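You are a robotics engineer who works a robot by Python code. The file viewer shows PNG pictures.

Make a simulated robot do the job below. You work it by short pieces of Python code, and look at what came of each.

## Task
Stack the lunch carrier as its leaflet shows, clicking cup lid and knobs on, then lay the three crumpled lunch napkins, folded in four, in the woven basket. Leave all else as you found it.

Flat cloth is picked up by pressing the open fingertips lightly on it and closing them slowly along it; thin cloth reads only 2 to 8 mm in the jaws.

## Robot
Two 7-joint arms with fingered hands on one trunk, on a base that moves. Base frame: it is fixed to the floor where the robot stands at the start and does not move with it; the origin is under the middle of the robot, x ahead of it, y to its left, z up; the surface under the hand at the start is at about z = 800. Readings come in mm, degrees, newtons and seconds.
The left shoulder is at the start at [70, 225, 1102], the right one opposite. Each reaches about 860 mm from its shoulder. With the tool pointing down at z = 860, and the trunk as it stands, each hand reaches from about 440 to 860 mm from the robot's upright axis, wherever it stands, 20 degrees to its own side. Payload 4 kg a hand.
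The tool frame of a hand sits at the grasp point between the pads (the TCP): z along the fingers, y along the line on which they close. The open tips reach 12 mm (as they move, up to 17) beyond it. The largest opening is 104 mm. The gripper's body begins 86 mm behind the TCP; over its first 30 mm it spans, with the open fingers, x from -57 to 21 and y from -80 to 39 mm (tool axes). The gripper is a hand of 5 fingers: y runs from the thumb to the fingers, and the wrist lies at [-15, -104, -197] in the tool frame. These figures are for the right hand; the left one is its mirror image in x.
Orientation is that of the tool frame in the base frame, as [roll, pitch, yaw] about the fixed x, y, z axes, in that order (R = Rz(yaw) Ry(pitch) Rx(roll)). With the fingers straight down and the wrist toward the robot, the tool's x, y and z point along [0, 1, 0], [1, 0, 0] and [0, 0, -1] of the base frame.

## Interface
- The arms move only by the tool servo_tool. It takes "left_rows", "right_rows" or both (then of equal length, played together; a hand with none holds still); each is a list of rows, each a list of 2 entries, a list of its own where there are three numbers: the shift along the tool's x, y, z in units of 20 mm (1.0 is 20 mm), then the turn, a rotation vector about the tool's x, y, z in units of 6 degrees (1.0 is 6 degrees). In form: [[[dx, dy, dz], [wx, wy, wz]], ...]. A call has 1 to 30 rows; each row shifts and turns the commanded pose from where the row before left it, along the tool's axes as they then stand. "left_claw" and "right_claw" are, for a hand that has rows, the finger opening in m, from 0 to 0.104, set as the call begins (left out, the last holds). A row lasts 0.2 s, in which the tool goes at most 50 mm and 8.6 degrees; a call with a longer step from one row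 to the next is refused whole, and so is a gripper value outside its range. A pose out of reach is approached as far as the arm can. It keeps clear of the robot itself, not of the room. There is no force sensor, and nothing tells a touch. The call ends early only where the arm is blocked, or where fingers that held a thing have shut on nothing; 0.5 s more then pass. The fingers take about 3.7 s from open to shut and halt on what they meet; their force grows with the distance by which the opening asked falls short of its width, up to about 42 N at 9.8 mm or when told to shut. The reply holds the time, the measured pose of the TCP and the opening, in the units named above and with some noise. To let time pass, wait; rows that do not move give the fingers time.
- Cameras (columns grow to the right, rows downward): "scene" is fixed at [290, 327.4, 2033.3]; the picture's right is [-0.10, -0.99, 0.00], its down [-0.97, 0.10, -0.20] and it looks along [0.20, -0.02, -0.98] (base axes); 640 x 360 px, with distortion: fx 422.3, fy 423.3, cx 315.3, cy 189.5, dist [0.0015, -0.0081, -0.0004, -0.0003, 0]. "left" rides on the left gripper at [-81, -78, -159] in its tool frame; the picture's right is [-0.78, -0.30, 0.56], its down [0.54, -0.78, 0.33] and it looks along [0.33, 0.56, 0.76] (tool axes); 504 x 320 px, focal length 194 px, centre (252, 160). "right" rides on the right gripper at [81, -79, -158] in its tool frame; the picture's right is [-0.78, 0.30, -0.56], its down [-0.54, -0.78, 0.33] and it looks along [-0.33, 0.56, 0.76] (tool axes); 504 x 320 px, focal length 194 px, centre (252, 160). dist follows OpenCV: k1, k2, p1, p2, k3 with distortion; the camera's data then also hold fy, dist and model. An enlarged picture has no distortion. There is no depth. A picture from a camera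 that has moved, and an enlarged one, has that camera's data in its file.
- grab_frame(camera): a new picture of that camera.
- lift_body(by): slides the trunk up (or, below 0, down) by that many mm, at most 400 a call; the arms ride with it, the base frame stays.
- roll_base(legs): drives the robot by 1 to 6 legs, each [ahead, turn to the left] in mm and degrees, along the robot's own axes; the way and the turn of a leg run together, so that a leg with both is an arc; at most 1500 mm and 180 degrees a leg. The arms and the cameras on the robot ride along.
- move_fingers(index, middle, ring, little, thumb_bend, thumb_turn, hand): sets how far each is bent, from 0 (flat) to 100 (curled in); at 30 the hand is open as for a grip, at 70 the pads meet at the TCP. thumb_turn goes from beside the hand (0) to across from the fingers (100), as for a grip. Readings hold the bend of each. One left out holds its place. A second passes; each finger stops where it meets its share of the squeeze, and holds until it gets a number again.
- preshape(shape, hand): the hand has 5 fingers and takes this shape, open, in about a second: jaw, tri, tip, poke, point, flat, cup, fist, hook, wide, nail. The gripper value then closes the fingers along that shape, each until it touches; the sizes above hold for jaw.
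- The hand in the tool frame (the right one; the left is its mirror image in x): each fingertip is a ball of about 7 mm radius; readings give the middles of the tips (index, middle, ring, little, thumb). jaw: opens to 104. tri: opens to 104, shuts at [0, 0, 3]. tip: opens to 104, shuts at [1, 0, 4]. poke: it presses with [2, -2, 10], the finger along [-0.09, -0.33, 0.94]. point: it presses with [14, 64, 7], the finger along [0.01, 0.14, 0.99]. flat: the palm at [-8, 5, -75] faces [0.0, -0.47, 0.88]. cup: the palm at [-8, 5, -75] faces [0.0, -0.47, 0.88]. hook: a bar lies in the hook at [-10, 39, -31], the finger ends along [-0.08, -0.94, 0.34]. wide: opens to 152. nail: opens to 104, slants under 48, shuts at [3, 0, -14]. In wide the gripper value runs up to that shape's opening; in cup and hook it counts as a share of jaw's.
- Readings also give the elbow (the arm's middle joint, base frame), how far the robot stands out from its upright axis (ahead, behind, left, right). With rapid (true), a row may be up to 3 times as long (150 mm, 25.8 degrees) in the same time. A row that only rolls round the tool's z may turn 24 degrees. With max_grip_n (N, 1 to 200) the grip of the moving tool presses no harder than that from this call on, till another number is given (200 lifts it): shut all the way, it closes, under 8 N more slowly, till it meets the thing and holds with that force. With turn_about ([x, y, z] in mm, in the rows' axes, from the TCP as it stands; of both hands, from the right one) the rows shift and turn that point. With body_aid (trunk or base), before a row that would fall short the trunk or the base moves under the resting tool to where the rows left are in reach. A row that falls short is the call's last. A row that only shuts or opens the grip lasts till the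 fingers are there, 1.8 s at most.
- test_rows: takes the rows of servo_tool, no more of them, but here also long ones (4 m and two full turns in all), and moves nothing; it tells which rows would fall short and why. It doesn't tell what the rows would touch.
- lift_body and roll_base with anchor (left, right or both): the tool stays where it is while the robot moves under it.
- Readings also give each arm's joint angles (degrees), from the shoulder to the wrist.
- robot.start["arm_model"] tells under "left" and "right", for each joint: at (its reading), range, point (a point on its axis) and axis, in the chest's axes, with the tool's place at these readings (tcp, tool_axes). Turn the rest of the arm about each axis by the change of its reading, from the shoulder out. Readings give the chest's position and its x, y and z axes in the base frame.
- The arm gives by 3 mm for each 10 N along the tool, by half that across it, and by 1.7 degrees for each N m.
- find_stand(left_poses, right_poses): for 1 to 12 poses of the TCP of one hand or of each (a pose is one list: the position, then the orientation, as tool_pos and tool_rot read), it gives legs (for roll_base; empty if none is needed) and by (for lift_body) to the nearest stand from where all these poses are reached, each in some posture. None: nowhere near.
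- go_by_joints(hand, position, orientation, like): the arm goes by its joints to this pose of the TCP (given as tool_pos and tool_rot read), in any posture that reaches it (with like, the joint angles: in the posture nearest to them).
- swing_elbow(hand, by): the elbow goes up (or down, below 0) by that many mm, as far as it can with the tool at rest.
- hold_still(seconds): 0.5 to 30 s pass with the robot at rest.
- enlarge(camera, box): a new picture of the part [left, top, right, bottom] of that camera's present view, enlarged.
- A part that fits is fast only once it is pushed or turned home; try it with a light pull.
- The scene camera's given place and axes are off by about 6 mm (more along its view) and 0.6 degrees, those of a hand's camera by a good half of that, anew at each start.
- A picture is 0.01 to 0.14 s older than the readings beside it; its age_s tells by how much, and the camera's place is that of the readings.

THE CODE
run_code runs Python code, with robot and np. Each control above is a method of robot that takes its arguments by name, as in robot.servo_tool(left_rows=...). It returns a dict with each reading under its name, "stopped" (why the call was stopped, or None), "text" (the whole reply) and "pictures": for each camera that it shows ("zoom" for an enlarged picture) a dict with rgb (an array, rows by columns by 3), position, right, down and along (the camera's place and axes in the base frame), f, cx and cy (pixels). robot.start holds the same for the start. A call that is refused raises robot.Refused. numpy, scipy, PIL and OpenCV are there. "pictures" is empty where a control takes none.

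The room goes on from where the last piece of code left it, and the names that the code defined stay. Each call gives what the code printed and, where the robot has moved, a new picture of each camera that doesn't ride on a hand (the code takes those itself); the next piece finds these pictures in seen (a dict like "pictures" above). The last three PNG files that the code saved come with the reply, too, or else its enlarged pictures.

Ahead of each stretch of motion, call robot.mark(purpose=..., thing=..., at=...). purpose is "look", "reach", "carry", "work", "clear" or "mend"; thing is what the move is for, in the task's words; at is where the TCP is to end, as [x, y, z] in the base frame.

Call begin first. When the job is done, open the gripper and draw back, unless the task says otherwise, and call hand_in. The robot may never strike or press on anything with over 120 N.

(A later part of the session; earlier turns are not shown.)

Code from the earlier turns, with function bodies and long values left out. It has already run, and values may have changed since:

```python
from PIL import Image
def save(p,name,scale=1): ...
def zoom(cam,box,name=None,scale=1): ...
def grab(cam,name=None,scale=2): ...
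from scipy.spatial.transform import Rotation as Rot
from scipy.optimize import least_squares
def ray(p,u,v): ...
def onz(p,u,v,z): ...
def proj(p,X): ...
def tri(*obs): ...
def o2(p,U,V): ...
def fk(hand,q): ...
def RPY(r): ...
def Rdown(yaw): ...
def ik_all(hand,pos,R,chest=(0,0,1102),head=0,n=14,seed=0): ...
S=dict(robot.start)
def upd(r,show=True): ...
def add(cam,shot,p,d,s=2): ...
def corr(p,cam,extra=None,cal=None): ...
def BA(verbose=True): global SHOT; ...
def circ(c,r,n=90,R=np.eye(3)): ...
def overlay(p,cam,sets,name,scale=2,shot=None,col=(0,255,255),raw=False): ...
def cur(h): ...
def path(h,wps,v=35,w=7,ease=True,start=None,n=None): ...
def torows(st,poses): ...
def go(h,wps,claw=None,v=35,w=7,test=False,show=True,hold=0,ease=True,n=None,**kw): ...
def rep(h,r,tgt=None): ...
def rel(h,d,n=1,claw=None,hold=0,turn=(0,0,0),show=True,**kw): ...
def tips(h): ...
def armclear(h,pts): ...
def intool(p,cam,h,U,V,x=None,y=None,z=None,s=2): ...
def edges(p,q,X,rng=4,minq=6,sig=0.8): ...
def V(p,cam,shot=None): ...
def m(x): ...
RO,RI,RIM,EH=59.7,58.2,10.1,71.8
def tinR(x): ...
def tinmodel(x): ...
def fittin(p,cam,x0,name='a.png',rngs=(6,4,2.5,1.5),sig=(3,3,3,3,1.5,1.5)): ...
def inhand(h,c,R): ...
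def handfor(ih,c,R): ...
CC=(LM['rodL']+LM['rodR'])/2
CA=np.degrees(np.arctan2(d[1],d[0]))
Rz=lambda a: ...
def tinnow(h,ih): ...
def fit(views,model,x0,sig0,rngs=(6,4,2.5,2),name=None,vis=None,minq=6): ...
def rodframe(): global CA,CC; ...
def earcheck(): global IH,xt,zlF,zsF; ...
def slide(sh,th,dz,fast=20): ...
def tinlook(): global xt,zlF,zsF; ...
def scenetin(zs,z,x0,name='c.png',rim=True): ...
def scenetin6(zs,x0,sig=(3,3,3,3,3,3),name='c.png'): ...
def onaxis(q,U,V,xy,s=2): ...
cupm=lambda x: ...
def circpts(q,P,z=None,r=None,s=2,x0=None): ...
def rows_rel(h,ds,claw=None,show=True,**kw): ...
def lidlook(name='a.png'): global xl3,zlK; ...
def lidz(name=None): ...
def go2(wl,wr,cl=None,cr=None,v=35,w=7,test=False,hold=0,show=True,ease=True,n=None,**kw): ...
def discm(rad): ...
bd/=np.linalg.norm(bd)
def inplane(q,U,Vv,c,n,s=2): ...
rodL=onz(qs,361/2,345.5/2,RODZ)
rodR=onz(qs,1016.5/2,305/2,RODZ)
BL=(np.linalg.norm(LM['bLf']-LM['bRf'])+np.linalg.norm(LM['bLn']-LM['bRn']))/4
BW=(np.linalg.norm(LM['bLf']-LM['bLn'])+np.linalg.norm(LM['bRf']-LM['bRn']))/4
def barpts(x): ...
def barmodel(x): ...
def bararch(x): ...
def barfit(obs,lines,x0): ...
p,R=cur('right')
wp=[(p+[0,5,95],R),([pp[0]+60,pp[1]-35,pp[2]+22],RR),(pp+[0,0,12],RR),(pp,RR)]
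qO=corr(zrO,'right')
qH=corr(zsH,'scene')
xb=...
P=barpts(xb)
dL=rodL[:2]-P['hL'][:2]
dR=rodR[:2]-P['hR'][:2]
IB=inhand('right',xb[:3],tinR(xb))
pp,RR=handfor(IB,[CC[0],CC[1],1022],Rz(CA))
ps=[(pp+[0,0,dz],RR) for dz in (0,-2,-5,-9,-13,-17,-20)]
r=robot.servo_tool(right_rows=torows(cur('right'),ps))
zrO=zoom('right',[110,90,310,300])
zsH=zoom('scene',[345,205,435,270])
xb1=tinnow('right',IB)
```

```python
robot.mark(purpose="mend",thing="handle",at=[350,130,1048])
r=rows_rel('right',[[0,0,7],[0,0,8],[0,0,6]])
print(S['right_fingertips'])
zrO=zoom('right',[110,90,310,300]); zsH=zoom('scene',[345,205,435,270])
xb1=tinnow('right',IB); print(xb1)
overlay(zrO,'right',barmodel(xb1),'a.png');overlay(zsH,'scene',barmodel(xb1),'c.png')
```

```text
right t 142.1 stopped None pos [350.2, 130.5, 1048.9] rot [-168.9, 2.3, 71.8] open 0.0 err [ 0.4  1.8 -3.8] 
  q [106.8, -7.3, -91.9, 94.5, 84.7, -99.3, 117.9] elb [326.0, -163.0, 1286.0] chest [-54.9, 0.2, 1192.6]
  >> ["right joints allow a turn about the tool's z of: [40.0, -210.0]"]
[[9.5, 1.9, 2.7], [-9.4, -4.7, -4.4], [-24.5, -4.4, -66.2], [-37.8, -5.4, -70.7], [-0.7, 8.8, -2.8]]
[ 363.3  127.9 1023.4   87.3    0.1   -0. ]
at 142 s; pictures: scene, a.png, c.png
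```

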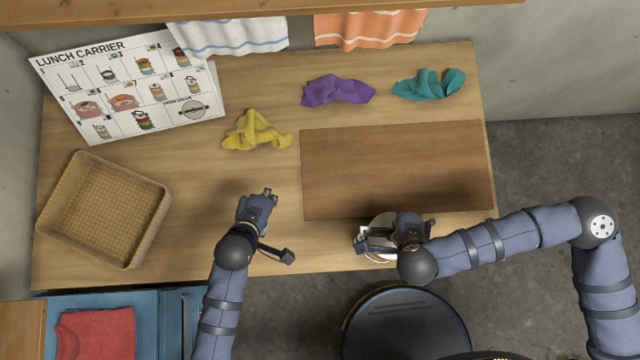

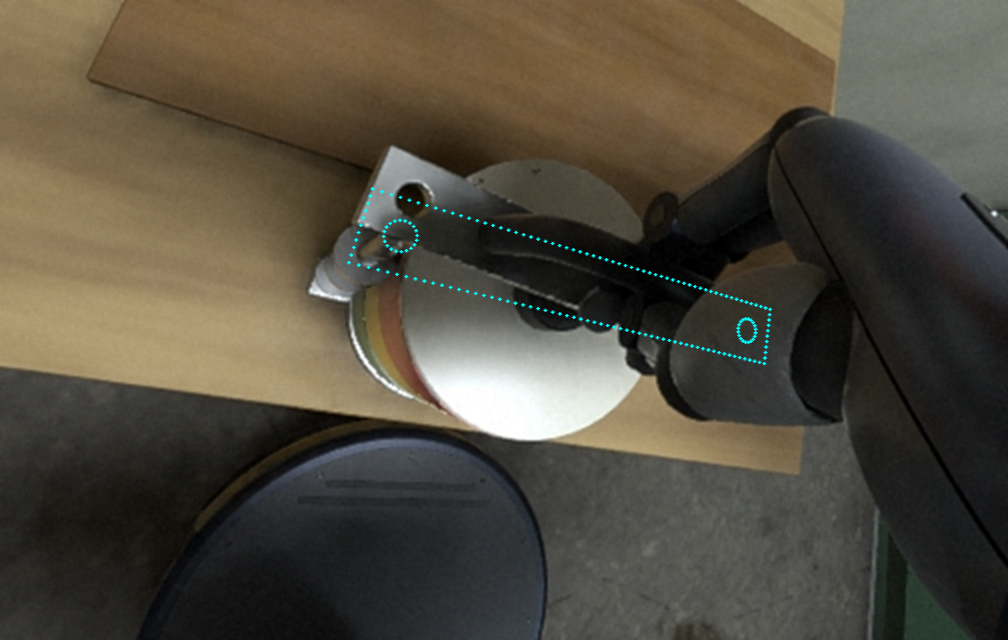

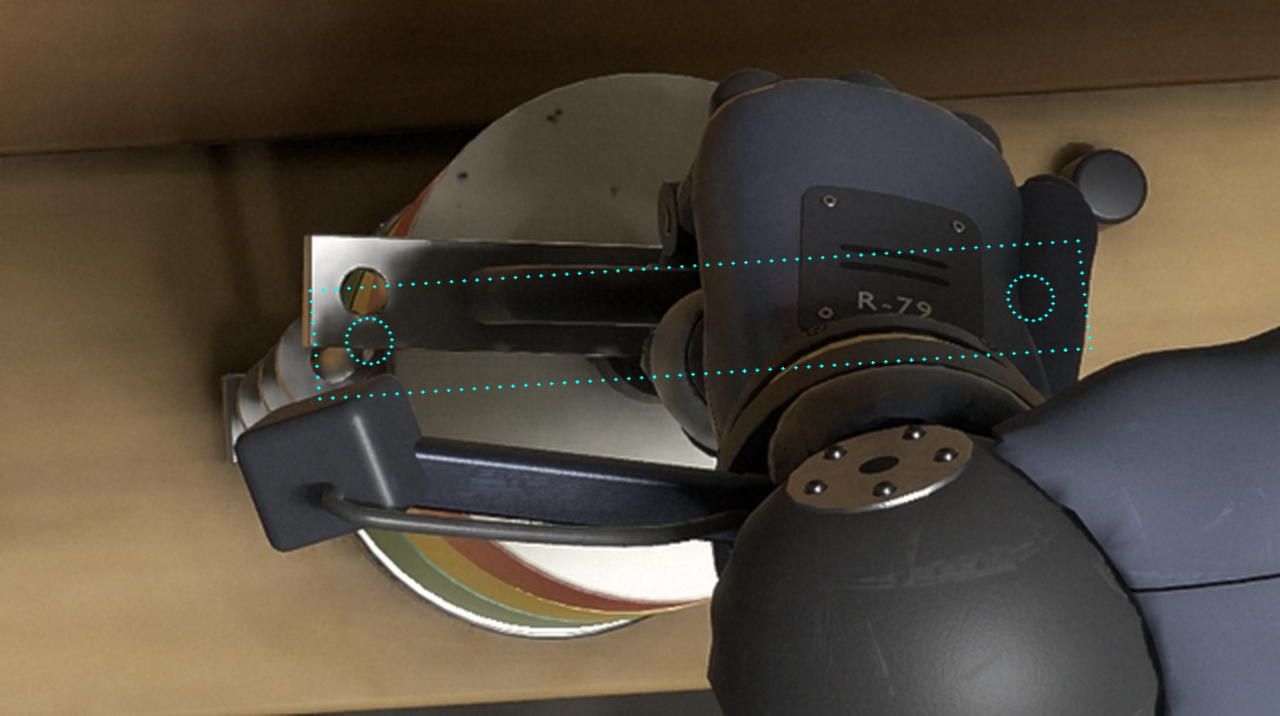

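```python
print(S['right_bend'])
zA=zoom('right',[150,115,290,215])
r=upd(robot.hold_still(seconds=1.5),False); print(S['right_bend'],S['right_fingertips'])
zB=zoom('right',[150,115,290,215])
g_=lambda z:np.clip((z['rgb']/255.)**0.6*255,0,255).astype(np.uint8)
Image.fromarray(g_(zB)).resize((1008,640),Image.LANCZOS).save('a.png')
Image.fromarray(np.dstack([g_(zA)[...,1],g_(zB)[...,1],g_(zB)[...,1]])).resize((1008,640),Image.LANCZOS).save('b.png')
zsH=zoom('scene',[345,205,435,270],'c.png',2)
```

```text
[71.0, 75.0, 100.0, 100.0, 75.0, 100.0]
[71.0, 75.0, 100.0, 100.0, 76.0, 100.0] [[10.9, 0.9, 3.1], [-11.2, -5.8, -2.7], [-24.5, -4.4, -66.2], [-37.8, -5.4, -70.7], [-2.1, 11.1, -3.0]]
at 144 s; pictures: scene, a.png, b.png, c.png
```

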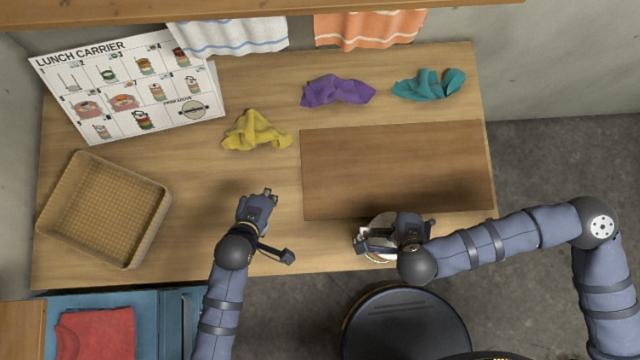

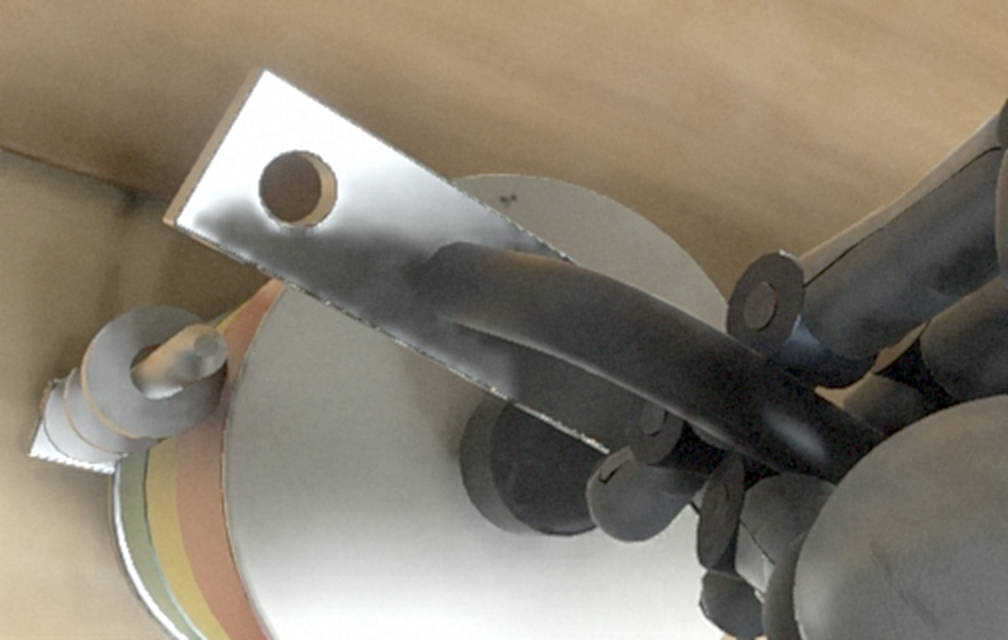

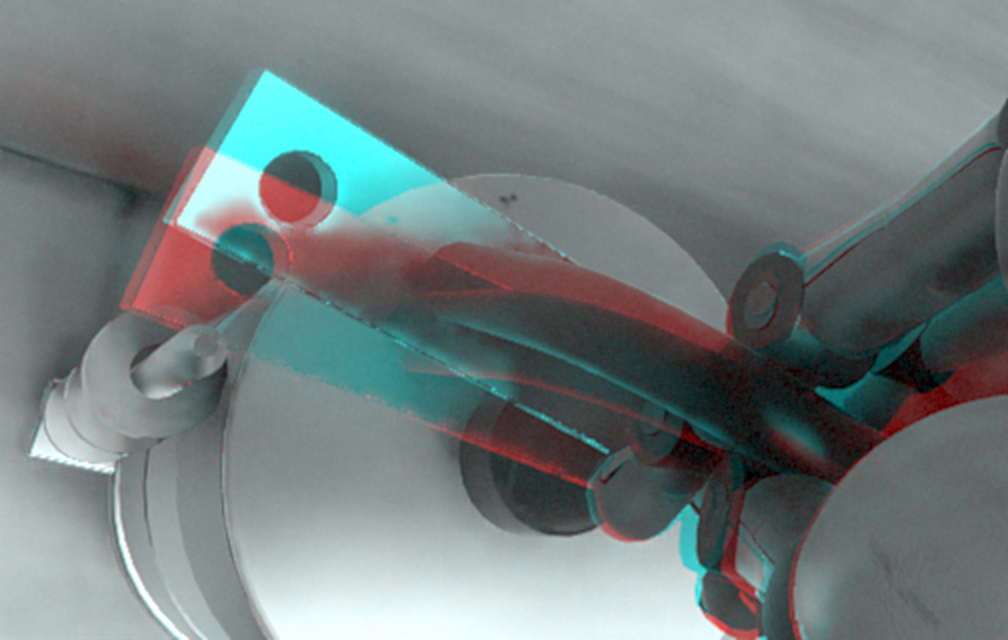

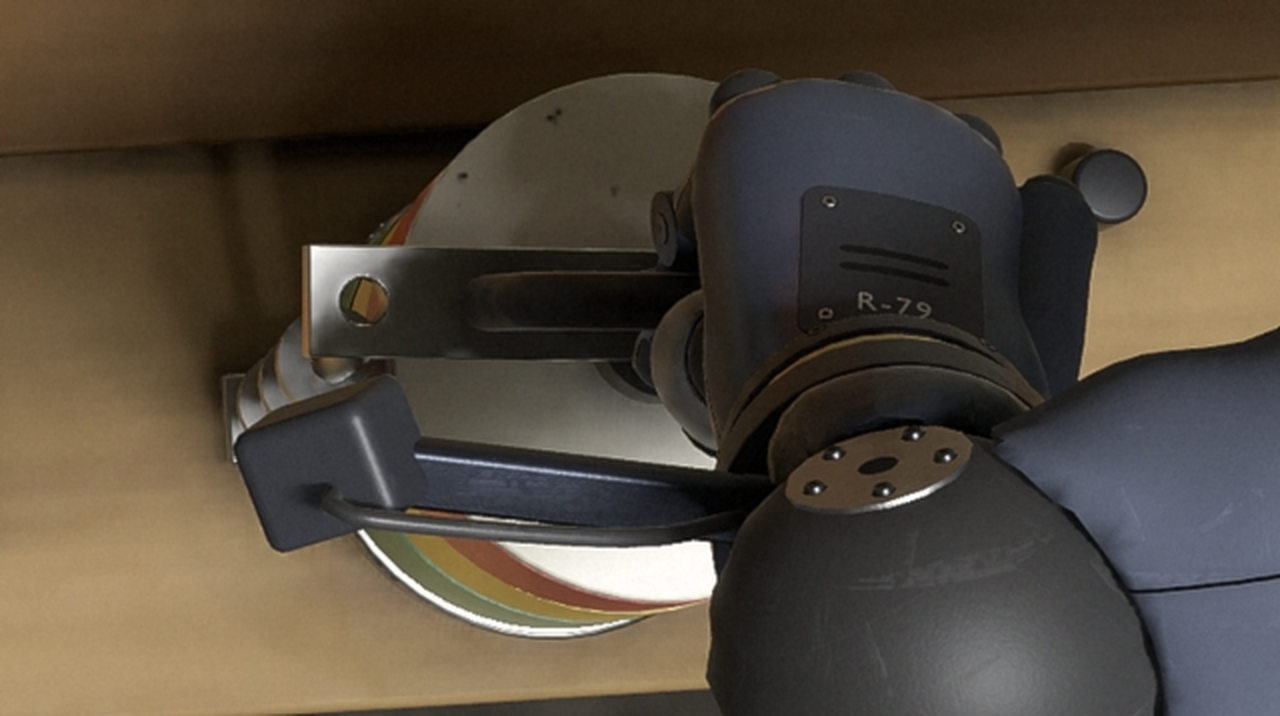

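```python
p,R=cur('right'); R2=Rz(5)@Rot.from_rotvec(bd*np.radians(-4)).as_matrix()@R
r=go('right',[(p+[20,-5,12],R),([480,85,1020],R2),([500,75,930],R2),([500,75,852],R2)],v=26,w=5)
zrO=zoom('right',[110,90,310,300],'a.png',2); zsH=zoom('scene',[350,155,455,225],'c.png',2)
print(S['right_fingertips'])
```

```text
right t 146.9 stopped None pos [500.8, 77.6, 857.0] rot [-173.7, 1.7, 76.7] open 0.0 err [0.8 2.6 5. ] 
  q [87.6, -2.0, -110.5, 76.7, 60.7, -74.9, 101.4] elb [343.0, -195.0, 1172.0] chest [-56.5, 0.9, 1192.3]
  >> ["right joints allow a turn about the tool's z of: [50.0, -130.0]"]
[[9.8, 0.5, 2.9], [-9.9, -7.3, -2.4], [-24.5, -4.4, -66.2], [-37.8, -5.4, -70.7], [-3.3, 11.6, -3.8]]
at 147 s; pictures: scene, a.png, c.png
```

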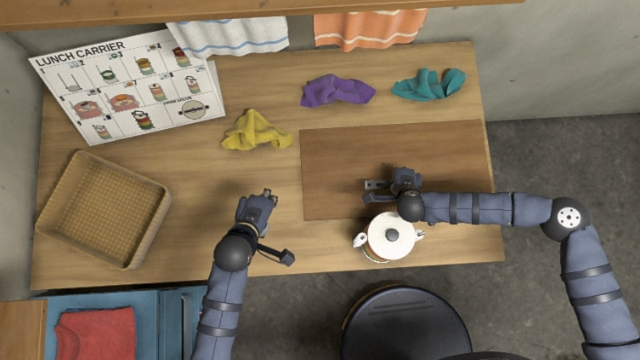

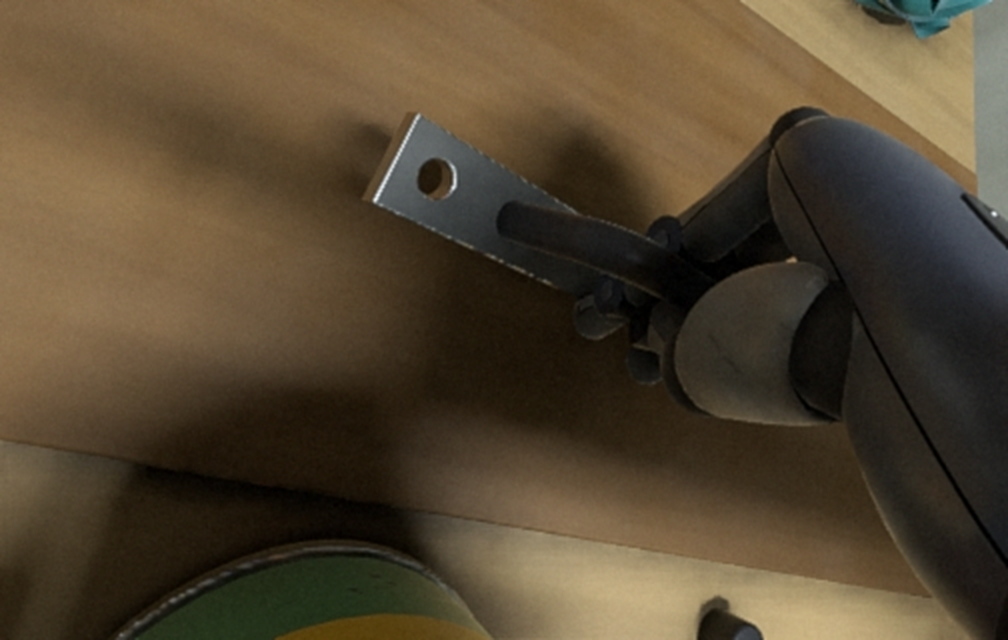

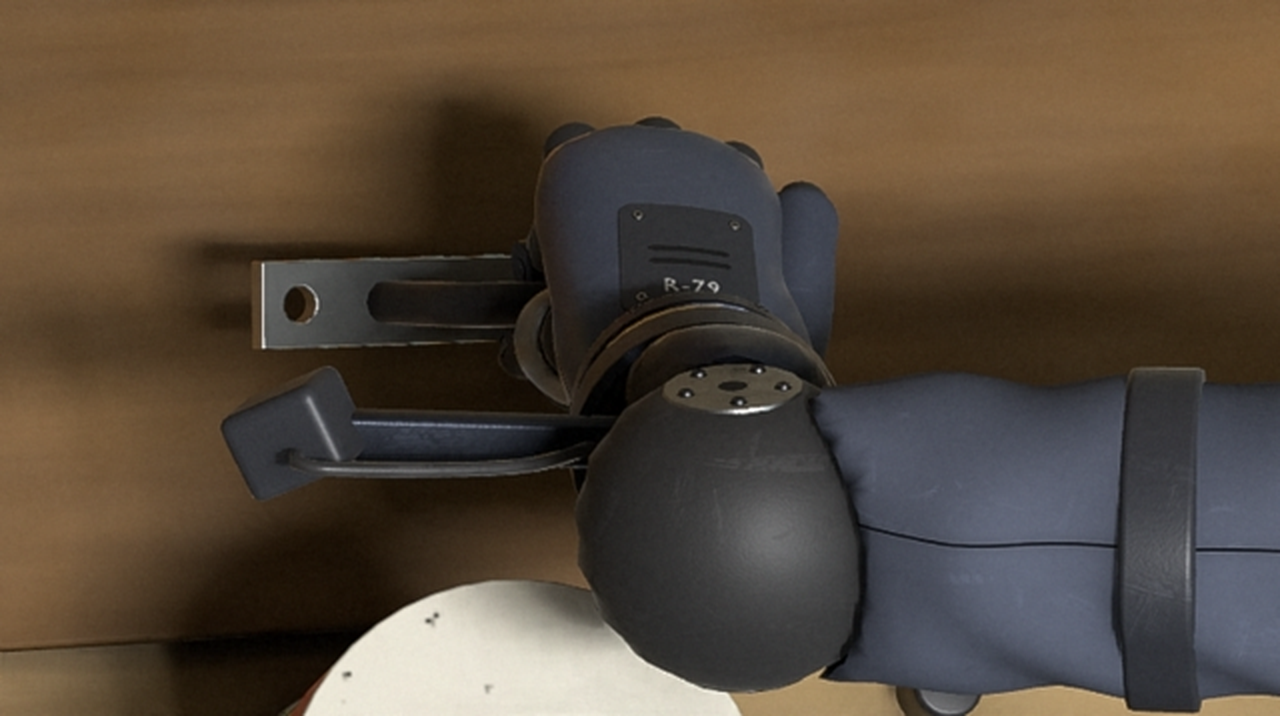

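```python
qO=corr(zrO,'right'); qH=corr(zsH,'scene')
def barfit(obs,lines,x0,sig=30):
    def f(x):
        P=barpts(x); r=[]
        for q,d in obs:
            for k,(U,Vv) in d.items(): r+=list(proj(q,P[k])[0]-[U/2,Vv/2])
        for q,(a,b),(U,Vv) in lines:
            A,B=proj(q,np.array([P[a],P[b]])); t=(B-A)/np.linalg.norm(B-A); e=np.array([U/2,Vv/2])-A; r.append(e[0]*t[1]-e[1]*t[0])
        return np.r_[np.array(r)/.6,(x[4:]-x0[4:])/sig]
    s=least_squares(f,np.array(x0,float)); 
    with np.printoptions(precision=2): print('bar',s.x,'sd',np.sqrt(np.diag(np.linalg.inv(s.jac.T@s.jac))),'rms',np.sqrt(np.mean(s.fun**2)))
    return s.x
xb=barfit([(qO,dict(hL=(438,178),Lf=(419,114),Ln=(374,203))),(qH,dict(hL=(302,303),Lf=(263,262),Ln=(262,348)))],[(qH,('Ln','Rn'),(500,342)),(qH,('Lf','Rf'),(505,255)),(qO,('Ln','Rn'),(555,287)),(qO,('Lf','Rf'),(560,203))],np.array([512,75,835,85,0,-15.]))
P=barpts(xb);print(P)
overlay(zrO,'right',barmodel(xb)+[bararch(xb)],'a.png');overlay(zsH,'scene',barmodel(xb)+[bararch(xb)],'c.png')
```

```text
bar [519.08  82.49 847.85  86.81 -15.2  -20.78] sd [0.6  0.9  1.84 0.4  1.58 1.69] rms 0.978949286757764
{'hL': array([519.4, 149.7, 873. ]), 'hR': array([518.7,  15.3, 822.7]), 'Lf': array([530.7, 159.5, 880.1]), 'Ln': array([508.3, 161.9, 874.2]), 'Rf': array([529.9,   3.1, 821.6]), 'Rn': array([507.5,   5.5, 815.6]), 'top': array([507.3,  68.2, 886.3]), 'legL': array([519.3, 124.6, 863.6])}
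at 147 s; pictures: a.png, c.png
```

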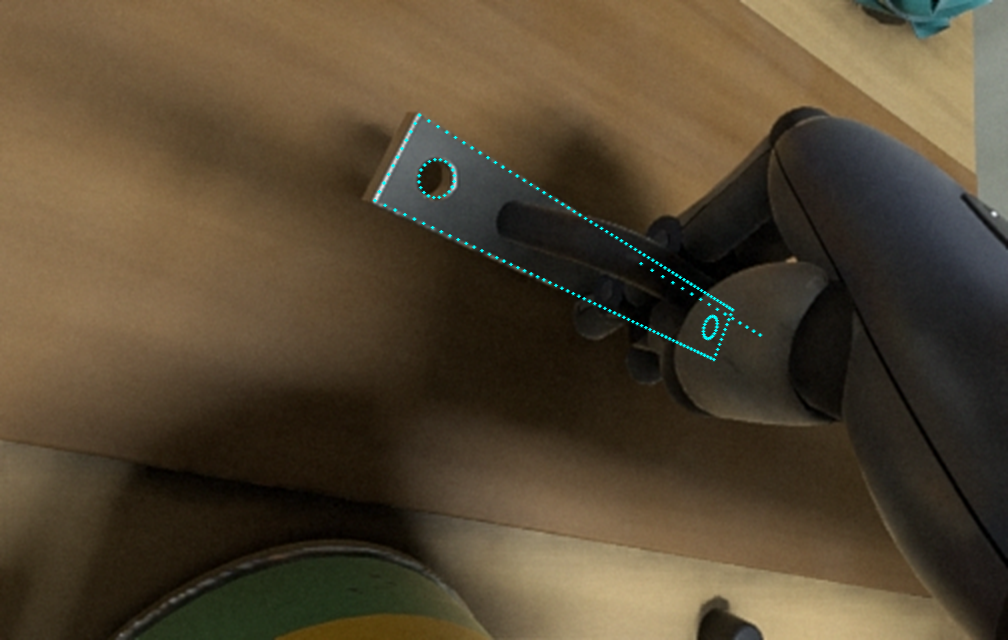

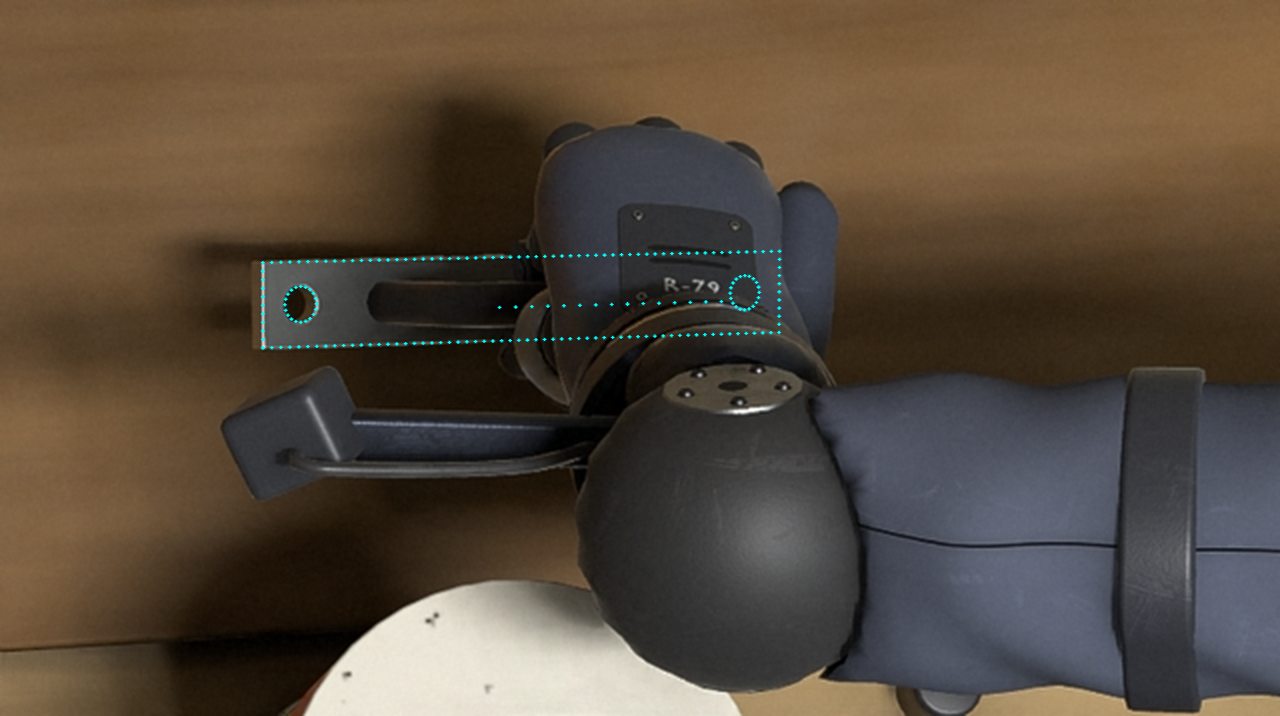

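```python
r=rel('right',[3,-1,0],claw=9,hold=3)
z=zoom('right',[110,90,310,300],'b.png',2); print(S['right_fingertips'])
```

```text
right t 148.2 stopped None pos [503.1, 74.9, 852.0] rot [-173.2, 1.2, 76.5] open 8.6 err None 
  q [87.1, -1.6, -110.5, 76.4, 60.6, -74.1, 101.3] elb [343.0, -197.0, 1168.0] chest [-55.3, 0.3, 1192.1]
  >> ["right joints allow a turn about the tool's z of: [50.0, -130.0]"]
[[9.8, 14.0, 4.6], [-9.7, 12.5, 4.4], [-25.7, -6.2, -56.6], [-36.2, -7.9, -64.5], [-0.8, -15.9, 3.8]]
at 148 s; pictures: scene, b.png
```

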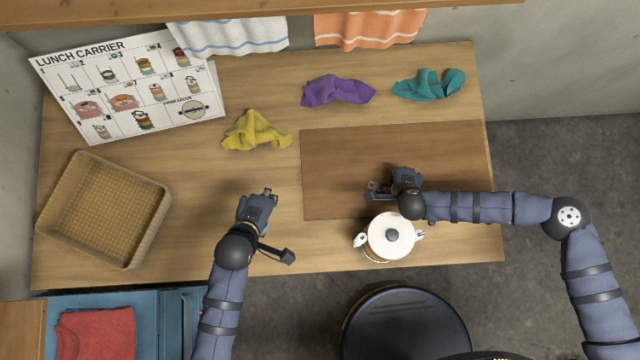

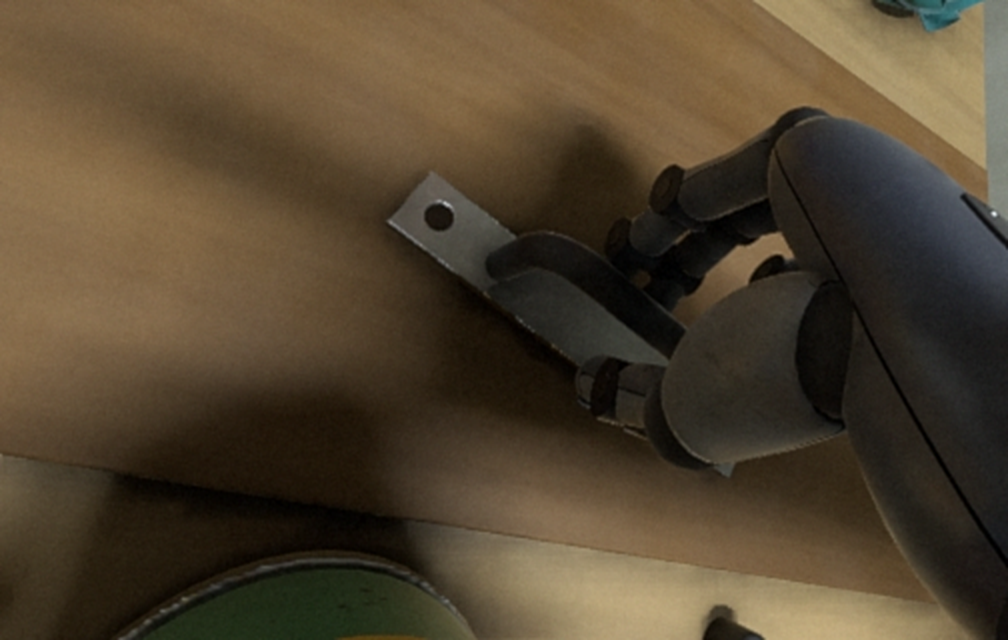

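```python
zrO=zoom('right',[110,90,310,300]); Image.fromarray(g_(zrO)).resize((1008,640),Image.LANCZOS).save('a.png'); zsH=zoom('scene',[350,155,455,225],'c.png',2)
```

```text
at 148 s; pictures: a.png, c.png
```

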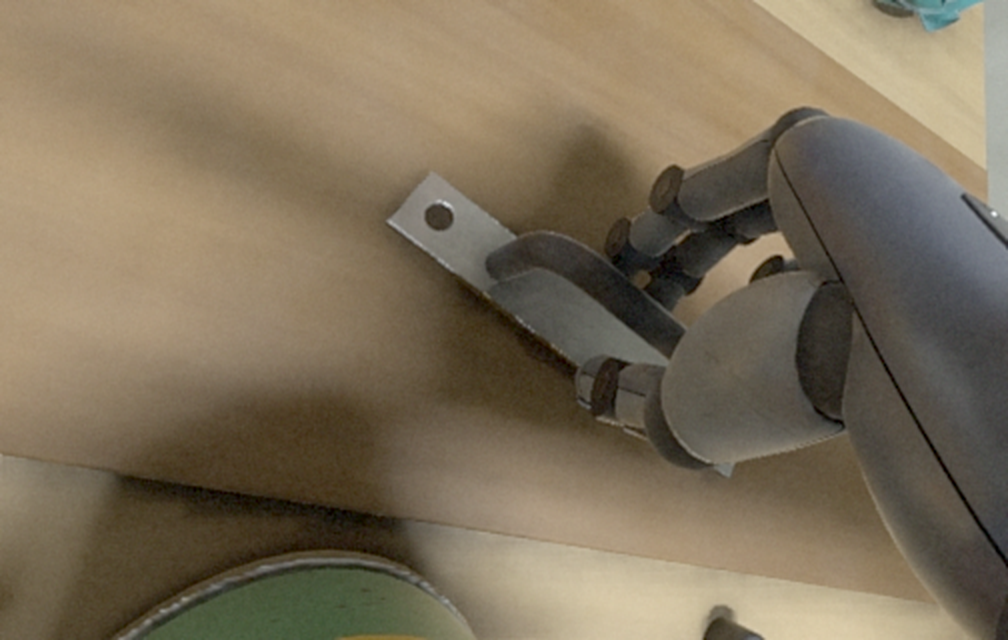

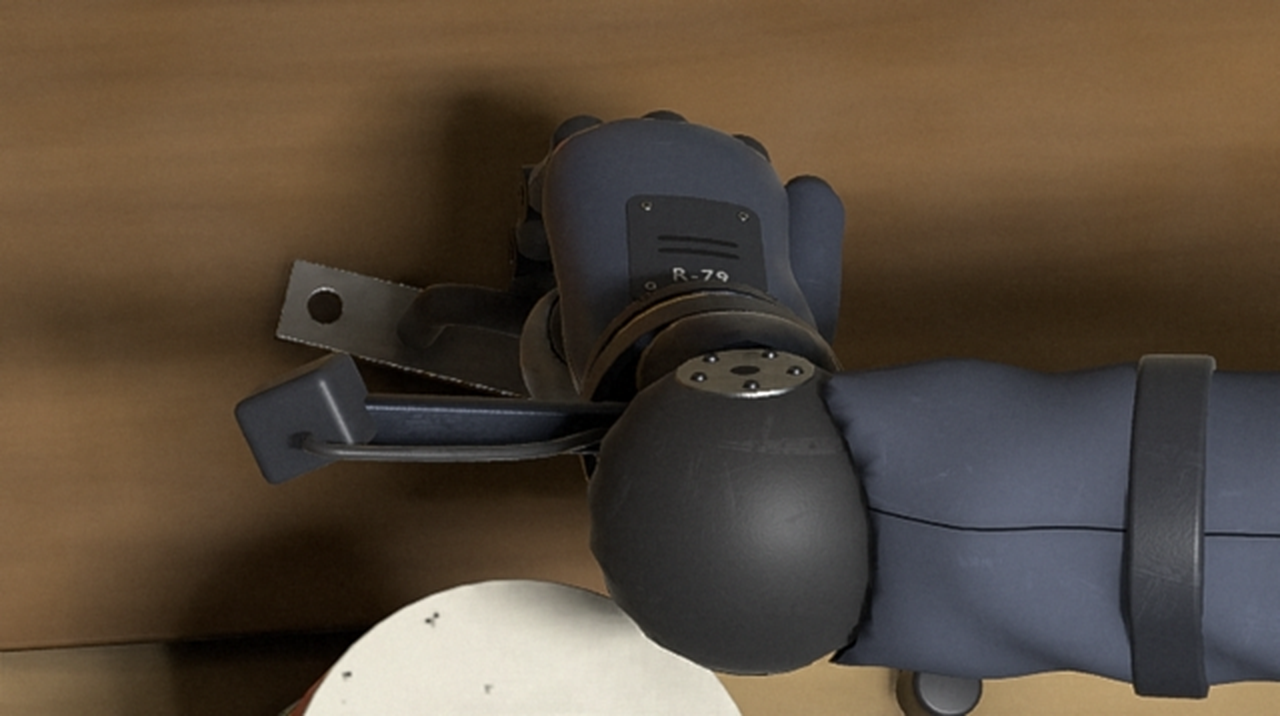

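```python
qO=corr(zrO,'right'); qH=corr(zsH,'scene')
xb=barfit([(qO,dict(hL=(439,215),Lf=(431,172),Ln=(388,221),Rn=(728,475))),(qH,dict(hL=(324,305),Lf=(296,261),Ln=(277,335)))],[(qH,('Ln','Rn'),(520,396)),(qO,('Ln','Rn'),(560,352))],np.array([508,75,814,70,0,0.]),sig=3)
P=barpts(xb);print(P)
zz=dict(zrO);zz['rgb']=g_(zrO)
overlay(zz,'right',barmodel(xb)+[bararch(xb),tips('right')],'a.png');overlay(zsH,'scene',barmodel(xb)+[bararch(xb)],'c.png')
Rb=tinR(xb)
for U,Vv in((585,266),(592,251),(577,281),(650,322),(660,310),(640,334)): print(inplane(qO,U,Vv,xb[:3],Rb[:,1]))
```

```text
bar [504.69  66.13 811.4   68.83   0.25   1.53] sd [0.34 0.26 1.2  0.27 2.22 0.88] rms 0.9716716200638099
{'hL': array([530.6, 133.1, 809.5]), 'hR': array([478.8,  -0.8, 813.3]), 'Lf': array([545.7, 139.8, 809.1]), 'Ln': array([524. , 148.2, 809.2]), 'Rf': array([485.4, -15.9, 813.6]), 'Rn': array([463.7,  -7.5, 813.7]), 'top': array([505.3,  67.1, 854.1]), 'legL': array([520.9, 108.1, 810.2])}
[516.2  95.4 856.2]
[517.8  99.3 867.2]
[514.5  91.  843.3]
[505.7  68.1 855.2]
[507.4  72.4 866.5]
[503.7  63.2 842.4]
at 148 s; pictures: a.png, c.png
```

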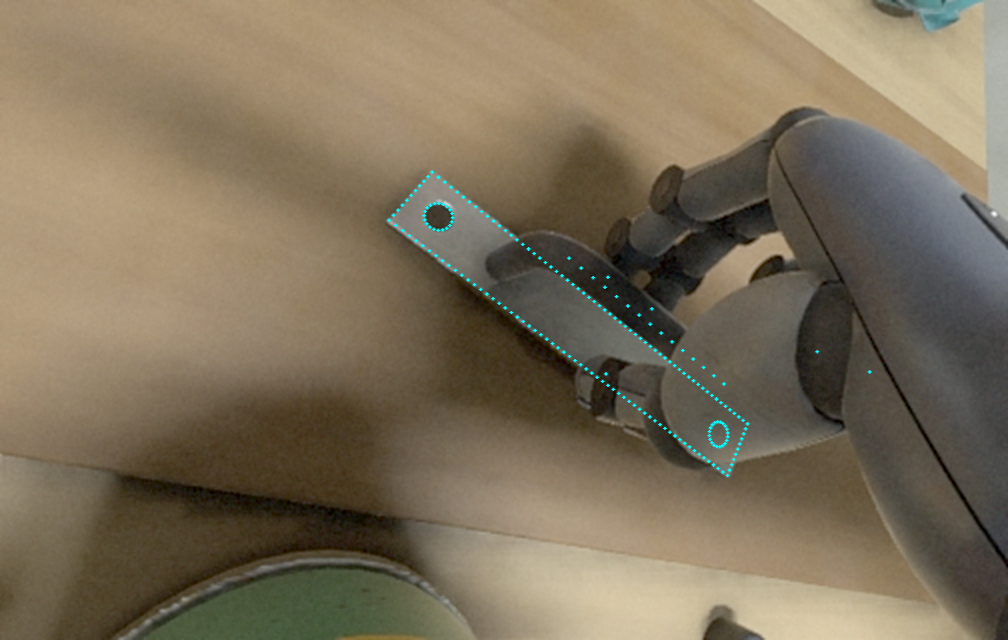

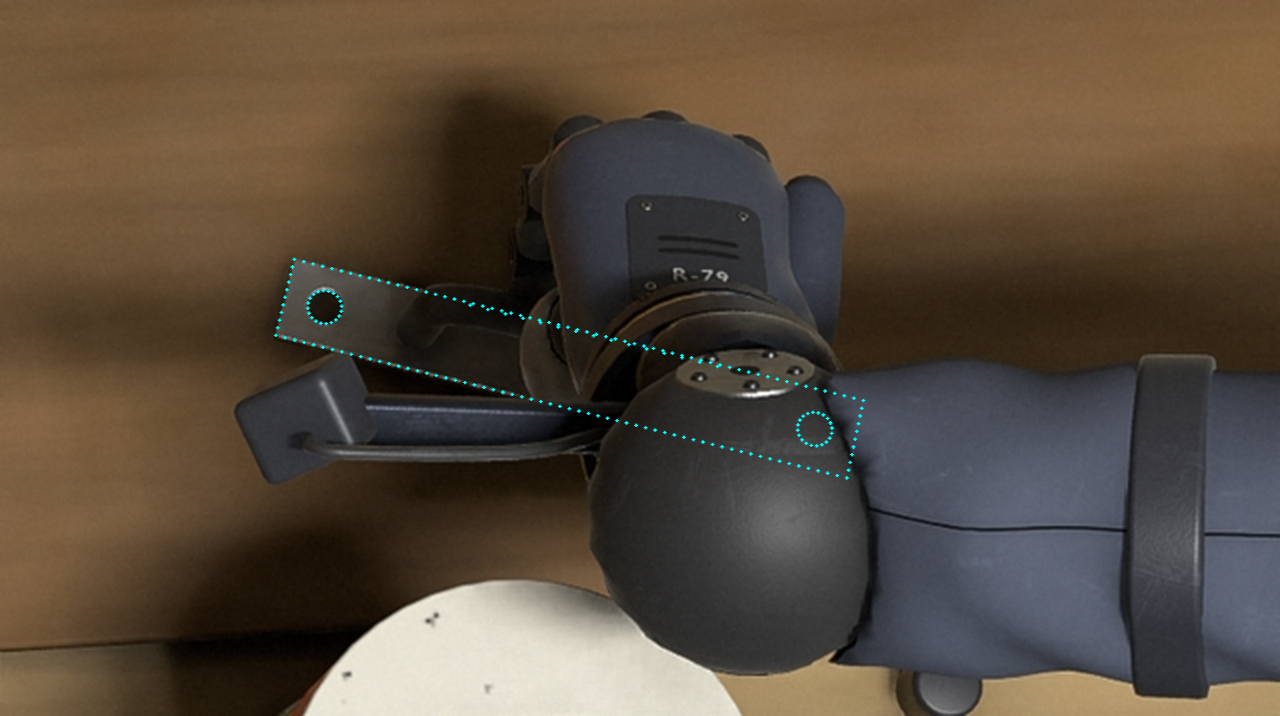

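```python
bd2=np.array([np.cos(np.radians(68.9)),np.sin(np.radians(68.9)),0])
Rh=Rot.from_rotvec(bd2*np.radians(3)).as_matrix()@Rdown(68.9)
ax=np.array([504.7,66.4,855.5]); tgt=ax-Rh@[0,-0.8,4.8]
r=go('right',[(tgt,Rh)],v=6,w=4,claw=26)
print(S['right_fingertips'],tips('right')[[0,1,4]])
zrO=zoom('right',[170,135,290,215]); Image.fromarray(g_(zrO)).resize((1008,640),Image.LANCZOS).save('a.png')
r=rel('right',[0,0,0],claw=5.5,hold=5,max_grip_n=7)
print(S['right_fingertips'])
zrO=zoom('right',[170,135,290,215]); Image.fromarray(g_(zrO)).resize((1008,640),Image.LANCZOS).save('b.png')
```

```text
right t 149.5 stopped None pos [506.7, 66.2, 860.1] rot [-176.7, -0.1, 68.9] open 25.7 err [ 1.   0.2 -0.2] 
  q [87.6, -1.5, -110.5, 78.2, 58.2, -78.8, 110.5] elb [344.0, -197.0, 1171.0] chest [-54.9, 0.4, 1192.1]
  >> ["right joints allow a turn about the tool's z of: [50.0, -70.0]"]
[[8.5, 19.6, 4.8], [-8.9, 19.9, 4.4], [-24.8, -7.1, -56.1], [-36.5, -8.9, -61.0], [-0.3, -21.4, 2.6]] [[527.8  67.2 854.2]
 [521.8  50.8 854.5]
 [486.5  73.7 858.7]]
right t 151.7 stopped None pos [506.4, 66.1, 859.7] rot [-176.6, 0.0, 68.9] open 9.8 err None 
  q [87.6, -1.5, -110.6, 78.2, 58.2, -78.8, 110.5] elb [344.0, -197.0, 1171.0] chest [-54.9, 0.3, 1192.1]
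  >> ["right joints allow a turn about the tool's z of: [50.0, -70.0]"]
[[9.0, 11.0, 3.7], [-8.5, 10.9, 3.6], [-25.1, -5.0, -64.8], [-36.9, -4.7, -70.1], [-0.1, -10.9, 1.5]]
at 152 s; pictures: scene, a.png, b.png
```

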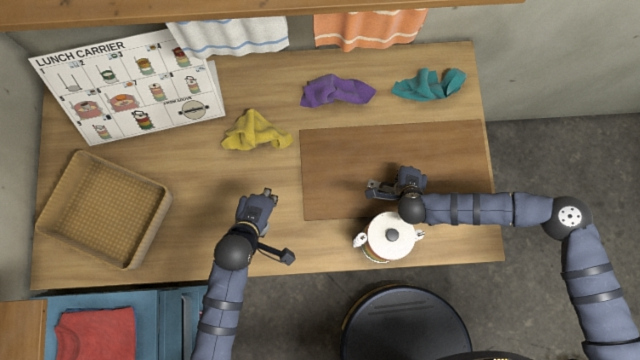

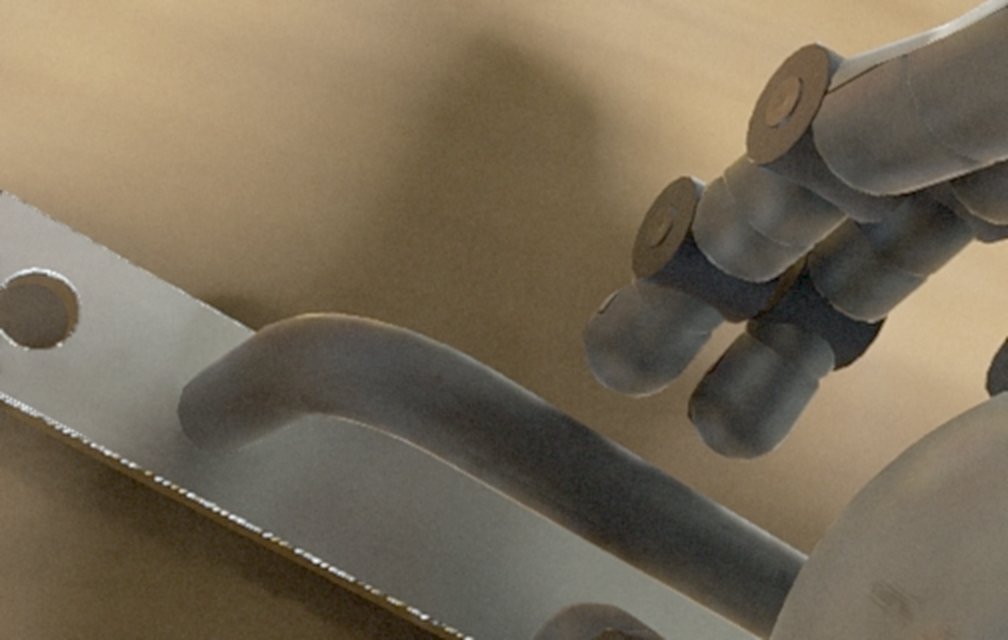

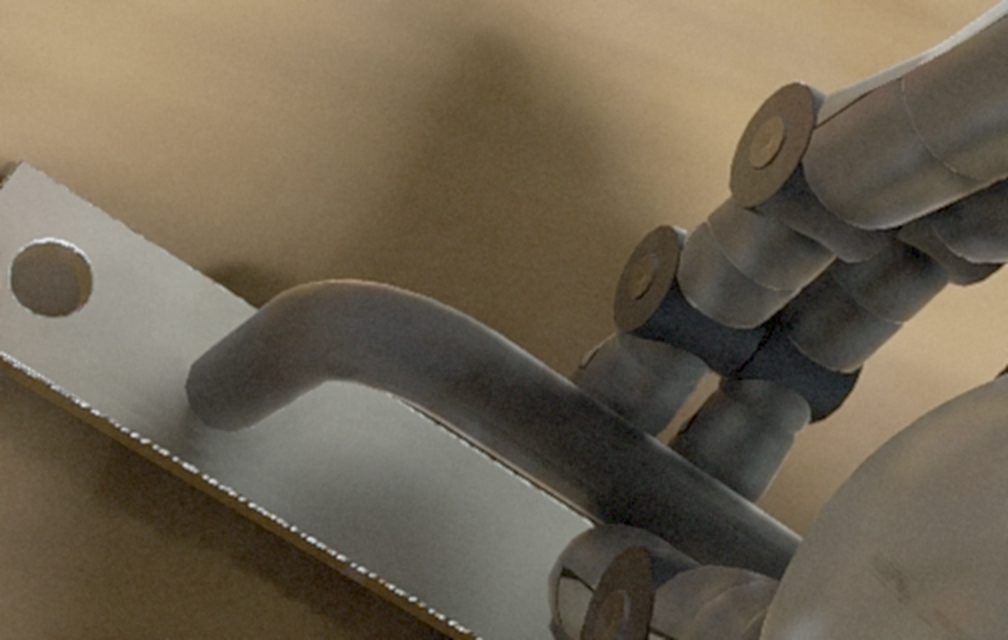

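```python
robot.mark(purpose="carry",thing="handle",at=[363,128,1040])
p,R=cur('right')
r=go('right',[(p+[0,0,45],R)],v=14)
print(S['right_fingertips'])
zrO=zoom('right',[110,90,310,300]); zz=dict(zrO);zz['rgb']=g_(zrO); zsH=zoom('scene',[350,155,455,225])
xb1=np.array([506,66,813+45,69,0,0.])
overlay(zz,'right',barmodel(xb1)+[bararch(xb1)],'a.png');overlay(zsH,'scene',barmodel(xb1)+[bararch(xb1)],'c.png')
```

```text
right t 153.0 stopped None pos [506.4, 66.0, 905.5] rot [-176.7, -0.1, 68.9] open 9.8 err [ 0.  -0.1  0.8] 
  q [92.1, -0.3, -107.9, 81.1, 61.7, -81.7, 109.0] elb [345.0, -204.0, 1199.0] chest [-55.1, 0.3, 1193.2]
  >> ["right joints allow a turn about the tool's z of: [60.0, -160.0]"]
[[9.0, 11.0, 3.7], [-8.5, 10.9, 3.6], [-24.7, -4.5, -66.4], [-36.9, -4.7, -70.1], [-0.1, -10.9, 1.5]]
at 153 s; pictures: scene, a.png, c.png
```

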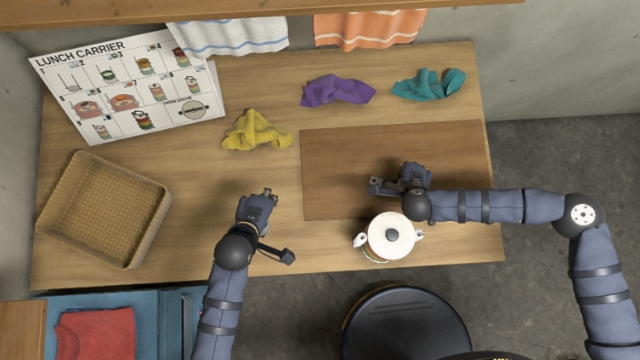

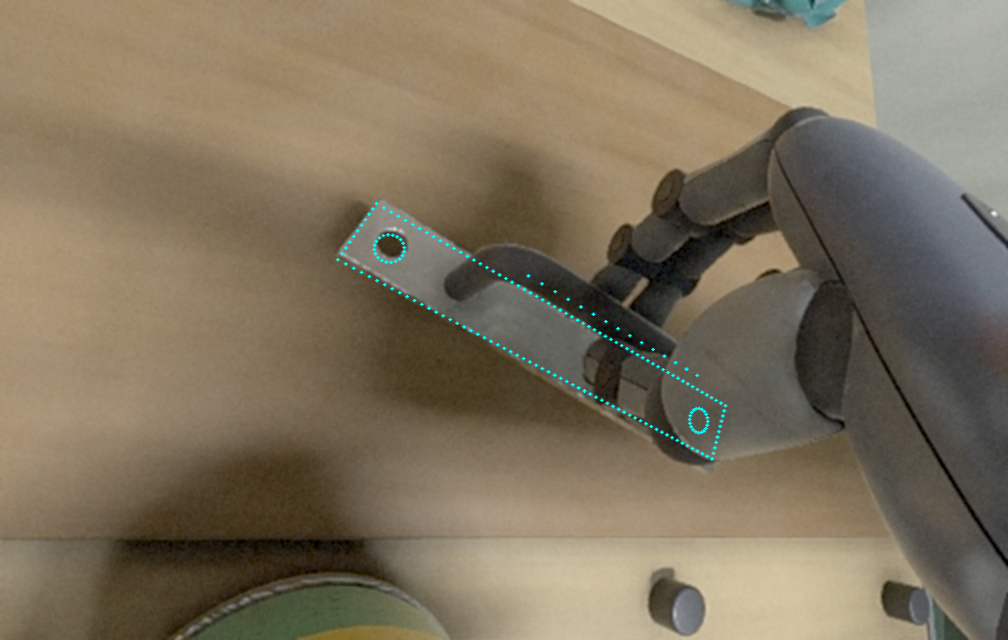

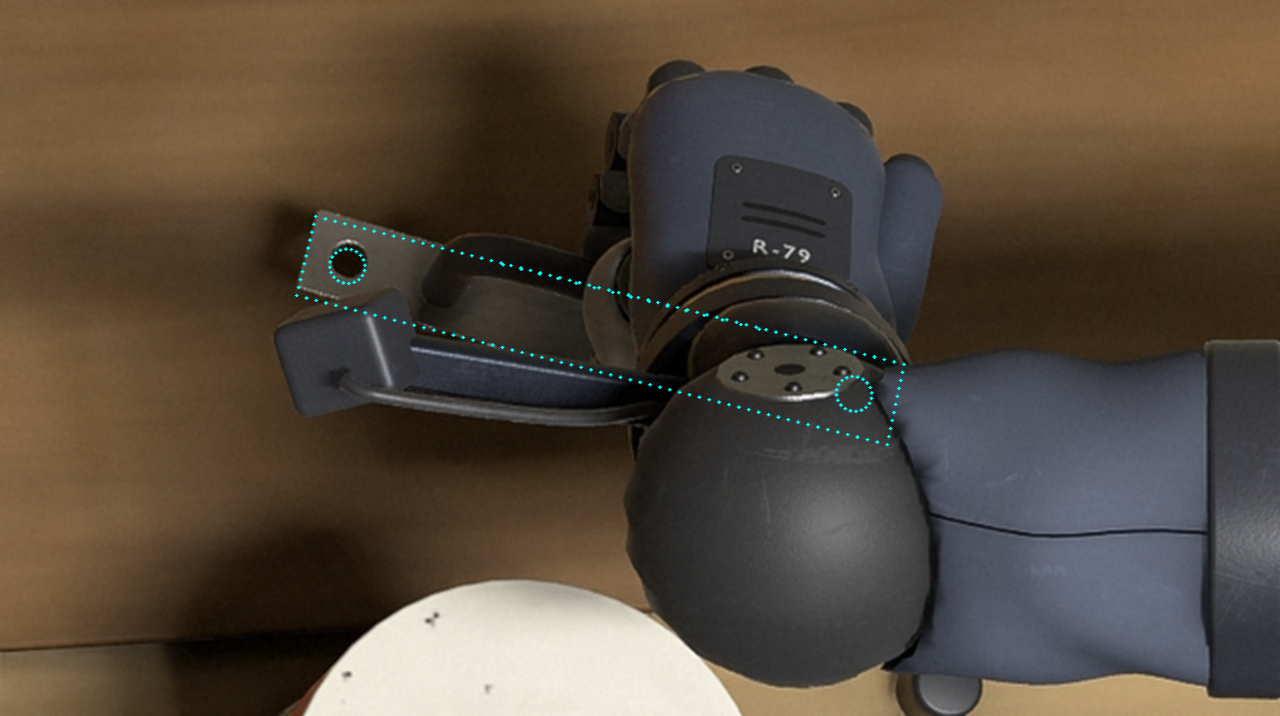

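```python
def barpts(x):
    c=np.array(x[:3]);R=tinR(x)
    return dict(hL=c+R@[EH,0,0],hR=c+R@[-EH,0,0],Lf=c+R@[BL,-BW,0],Ln=c+R@[BL,BW,0],Rf=c+R@[-BL,-BW,0],Rn=c+R@[-BL,BW,0],top=c+R@[0,0,42.5],topL=c+R@[30,0,42.5])
qO=corr(zrO,'right'); qH=corr(zsH,'scene')
xb=barfit([(qO,dict(hL=(392,243),Lf=(384,199),Ln=(341,254),Rn=(711,468))),(qH,dict(hL=(349,257),Lf=(319,209),Ln=(301,287)))],[(qO,('Ln','Rn'),(560,385)),(qO,('top','topL'),(570,291)),(qH,('top','topL'),(550,264))],xb1,sig=4)
IB=inhand('right',xb[:3],tinR(xb)); print(IB[0],IB[0]+IB[1]@[0,0,42.5])
pp,RR=handfor(IB,[CC[0],CC[1],1026],Rz(CA)); print(pp,Rot.from_matrix(RR).as_euler('xyz',degrees=True))
p,R=cur('right')
wp=[(p+[-3,3,110],R),([pp[0]+65,pp[1]-30,pp[2]+20],RR),(pp+[0,0,10],RR),(pp,RR)]
r=go('right',wp,v=22,w=5)
print(S['right_fingertips'])
zrO=zoom('right',[110,90,310,300]); zz=dict(zrO);zz['rgb']=g_(zrO); zsH=zoom('scene',[345,205,435,270])
xb1=tinnow('right',IB); print(xb1)
overlay(zz,'right',barmodel(xb1)+[bararch(xb1),circ(rodL,1.8,8)],'a.png');overlay(zsH,'scene',barmodel(xb1)+[bararch(xb1)],'c.png')
save(zz,'b.png',2)
```

```text
bar [504.95  66.25 858.51  66.73   4.17  -0.37] sd [0.34 0.27 1.19 0.28 0.45 0.79] rms 1.3104116249363678
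[-0.4  1.3 47. ] [-0.7  1.9  4.5]
[ 361.2  129.2 1073. ] [179.1   0.4  89.3]
right t 156.7 stopped None pos [360.3, 128.8, 1072.6] rot [179.1, 0.4, 89.4] open 9.8 err [-0.9 -0.4 -0.4] 
  q [110.9, -3.6, -92.4, 104.8, 73.6, -93.7, 108.6] elb [321.0, -184.0, 1309.0] chest [-55.0, 0.4, 1192.0]
  >> ["right joints allow a turn about the tool's z of: [50.0, -200.0]"]
[[8.4, 10.2, 3.3], [-9.8, 10.4, 3.8], [-24.7, -4.5, -66.4], [-36.9, -4.7, -70.1], [0.6, -11.9, 3.1]]
[ 362.3  128.1 1025.6   87.2   -0.    -0. ]
at 157 s; pictures: scene, a.png, c.png, b.png
```

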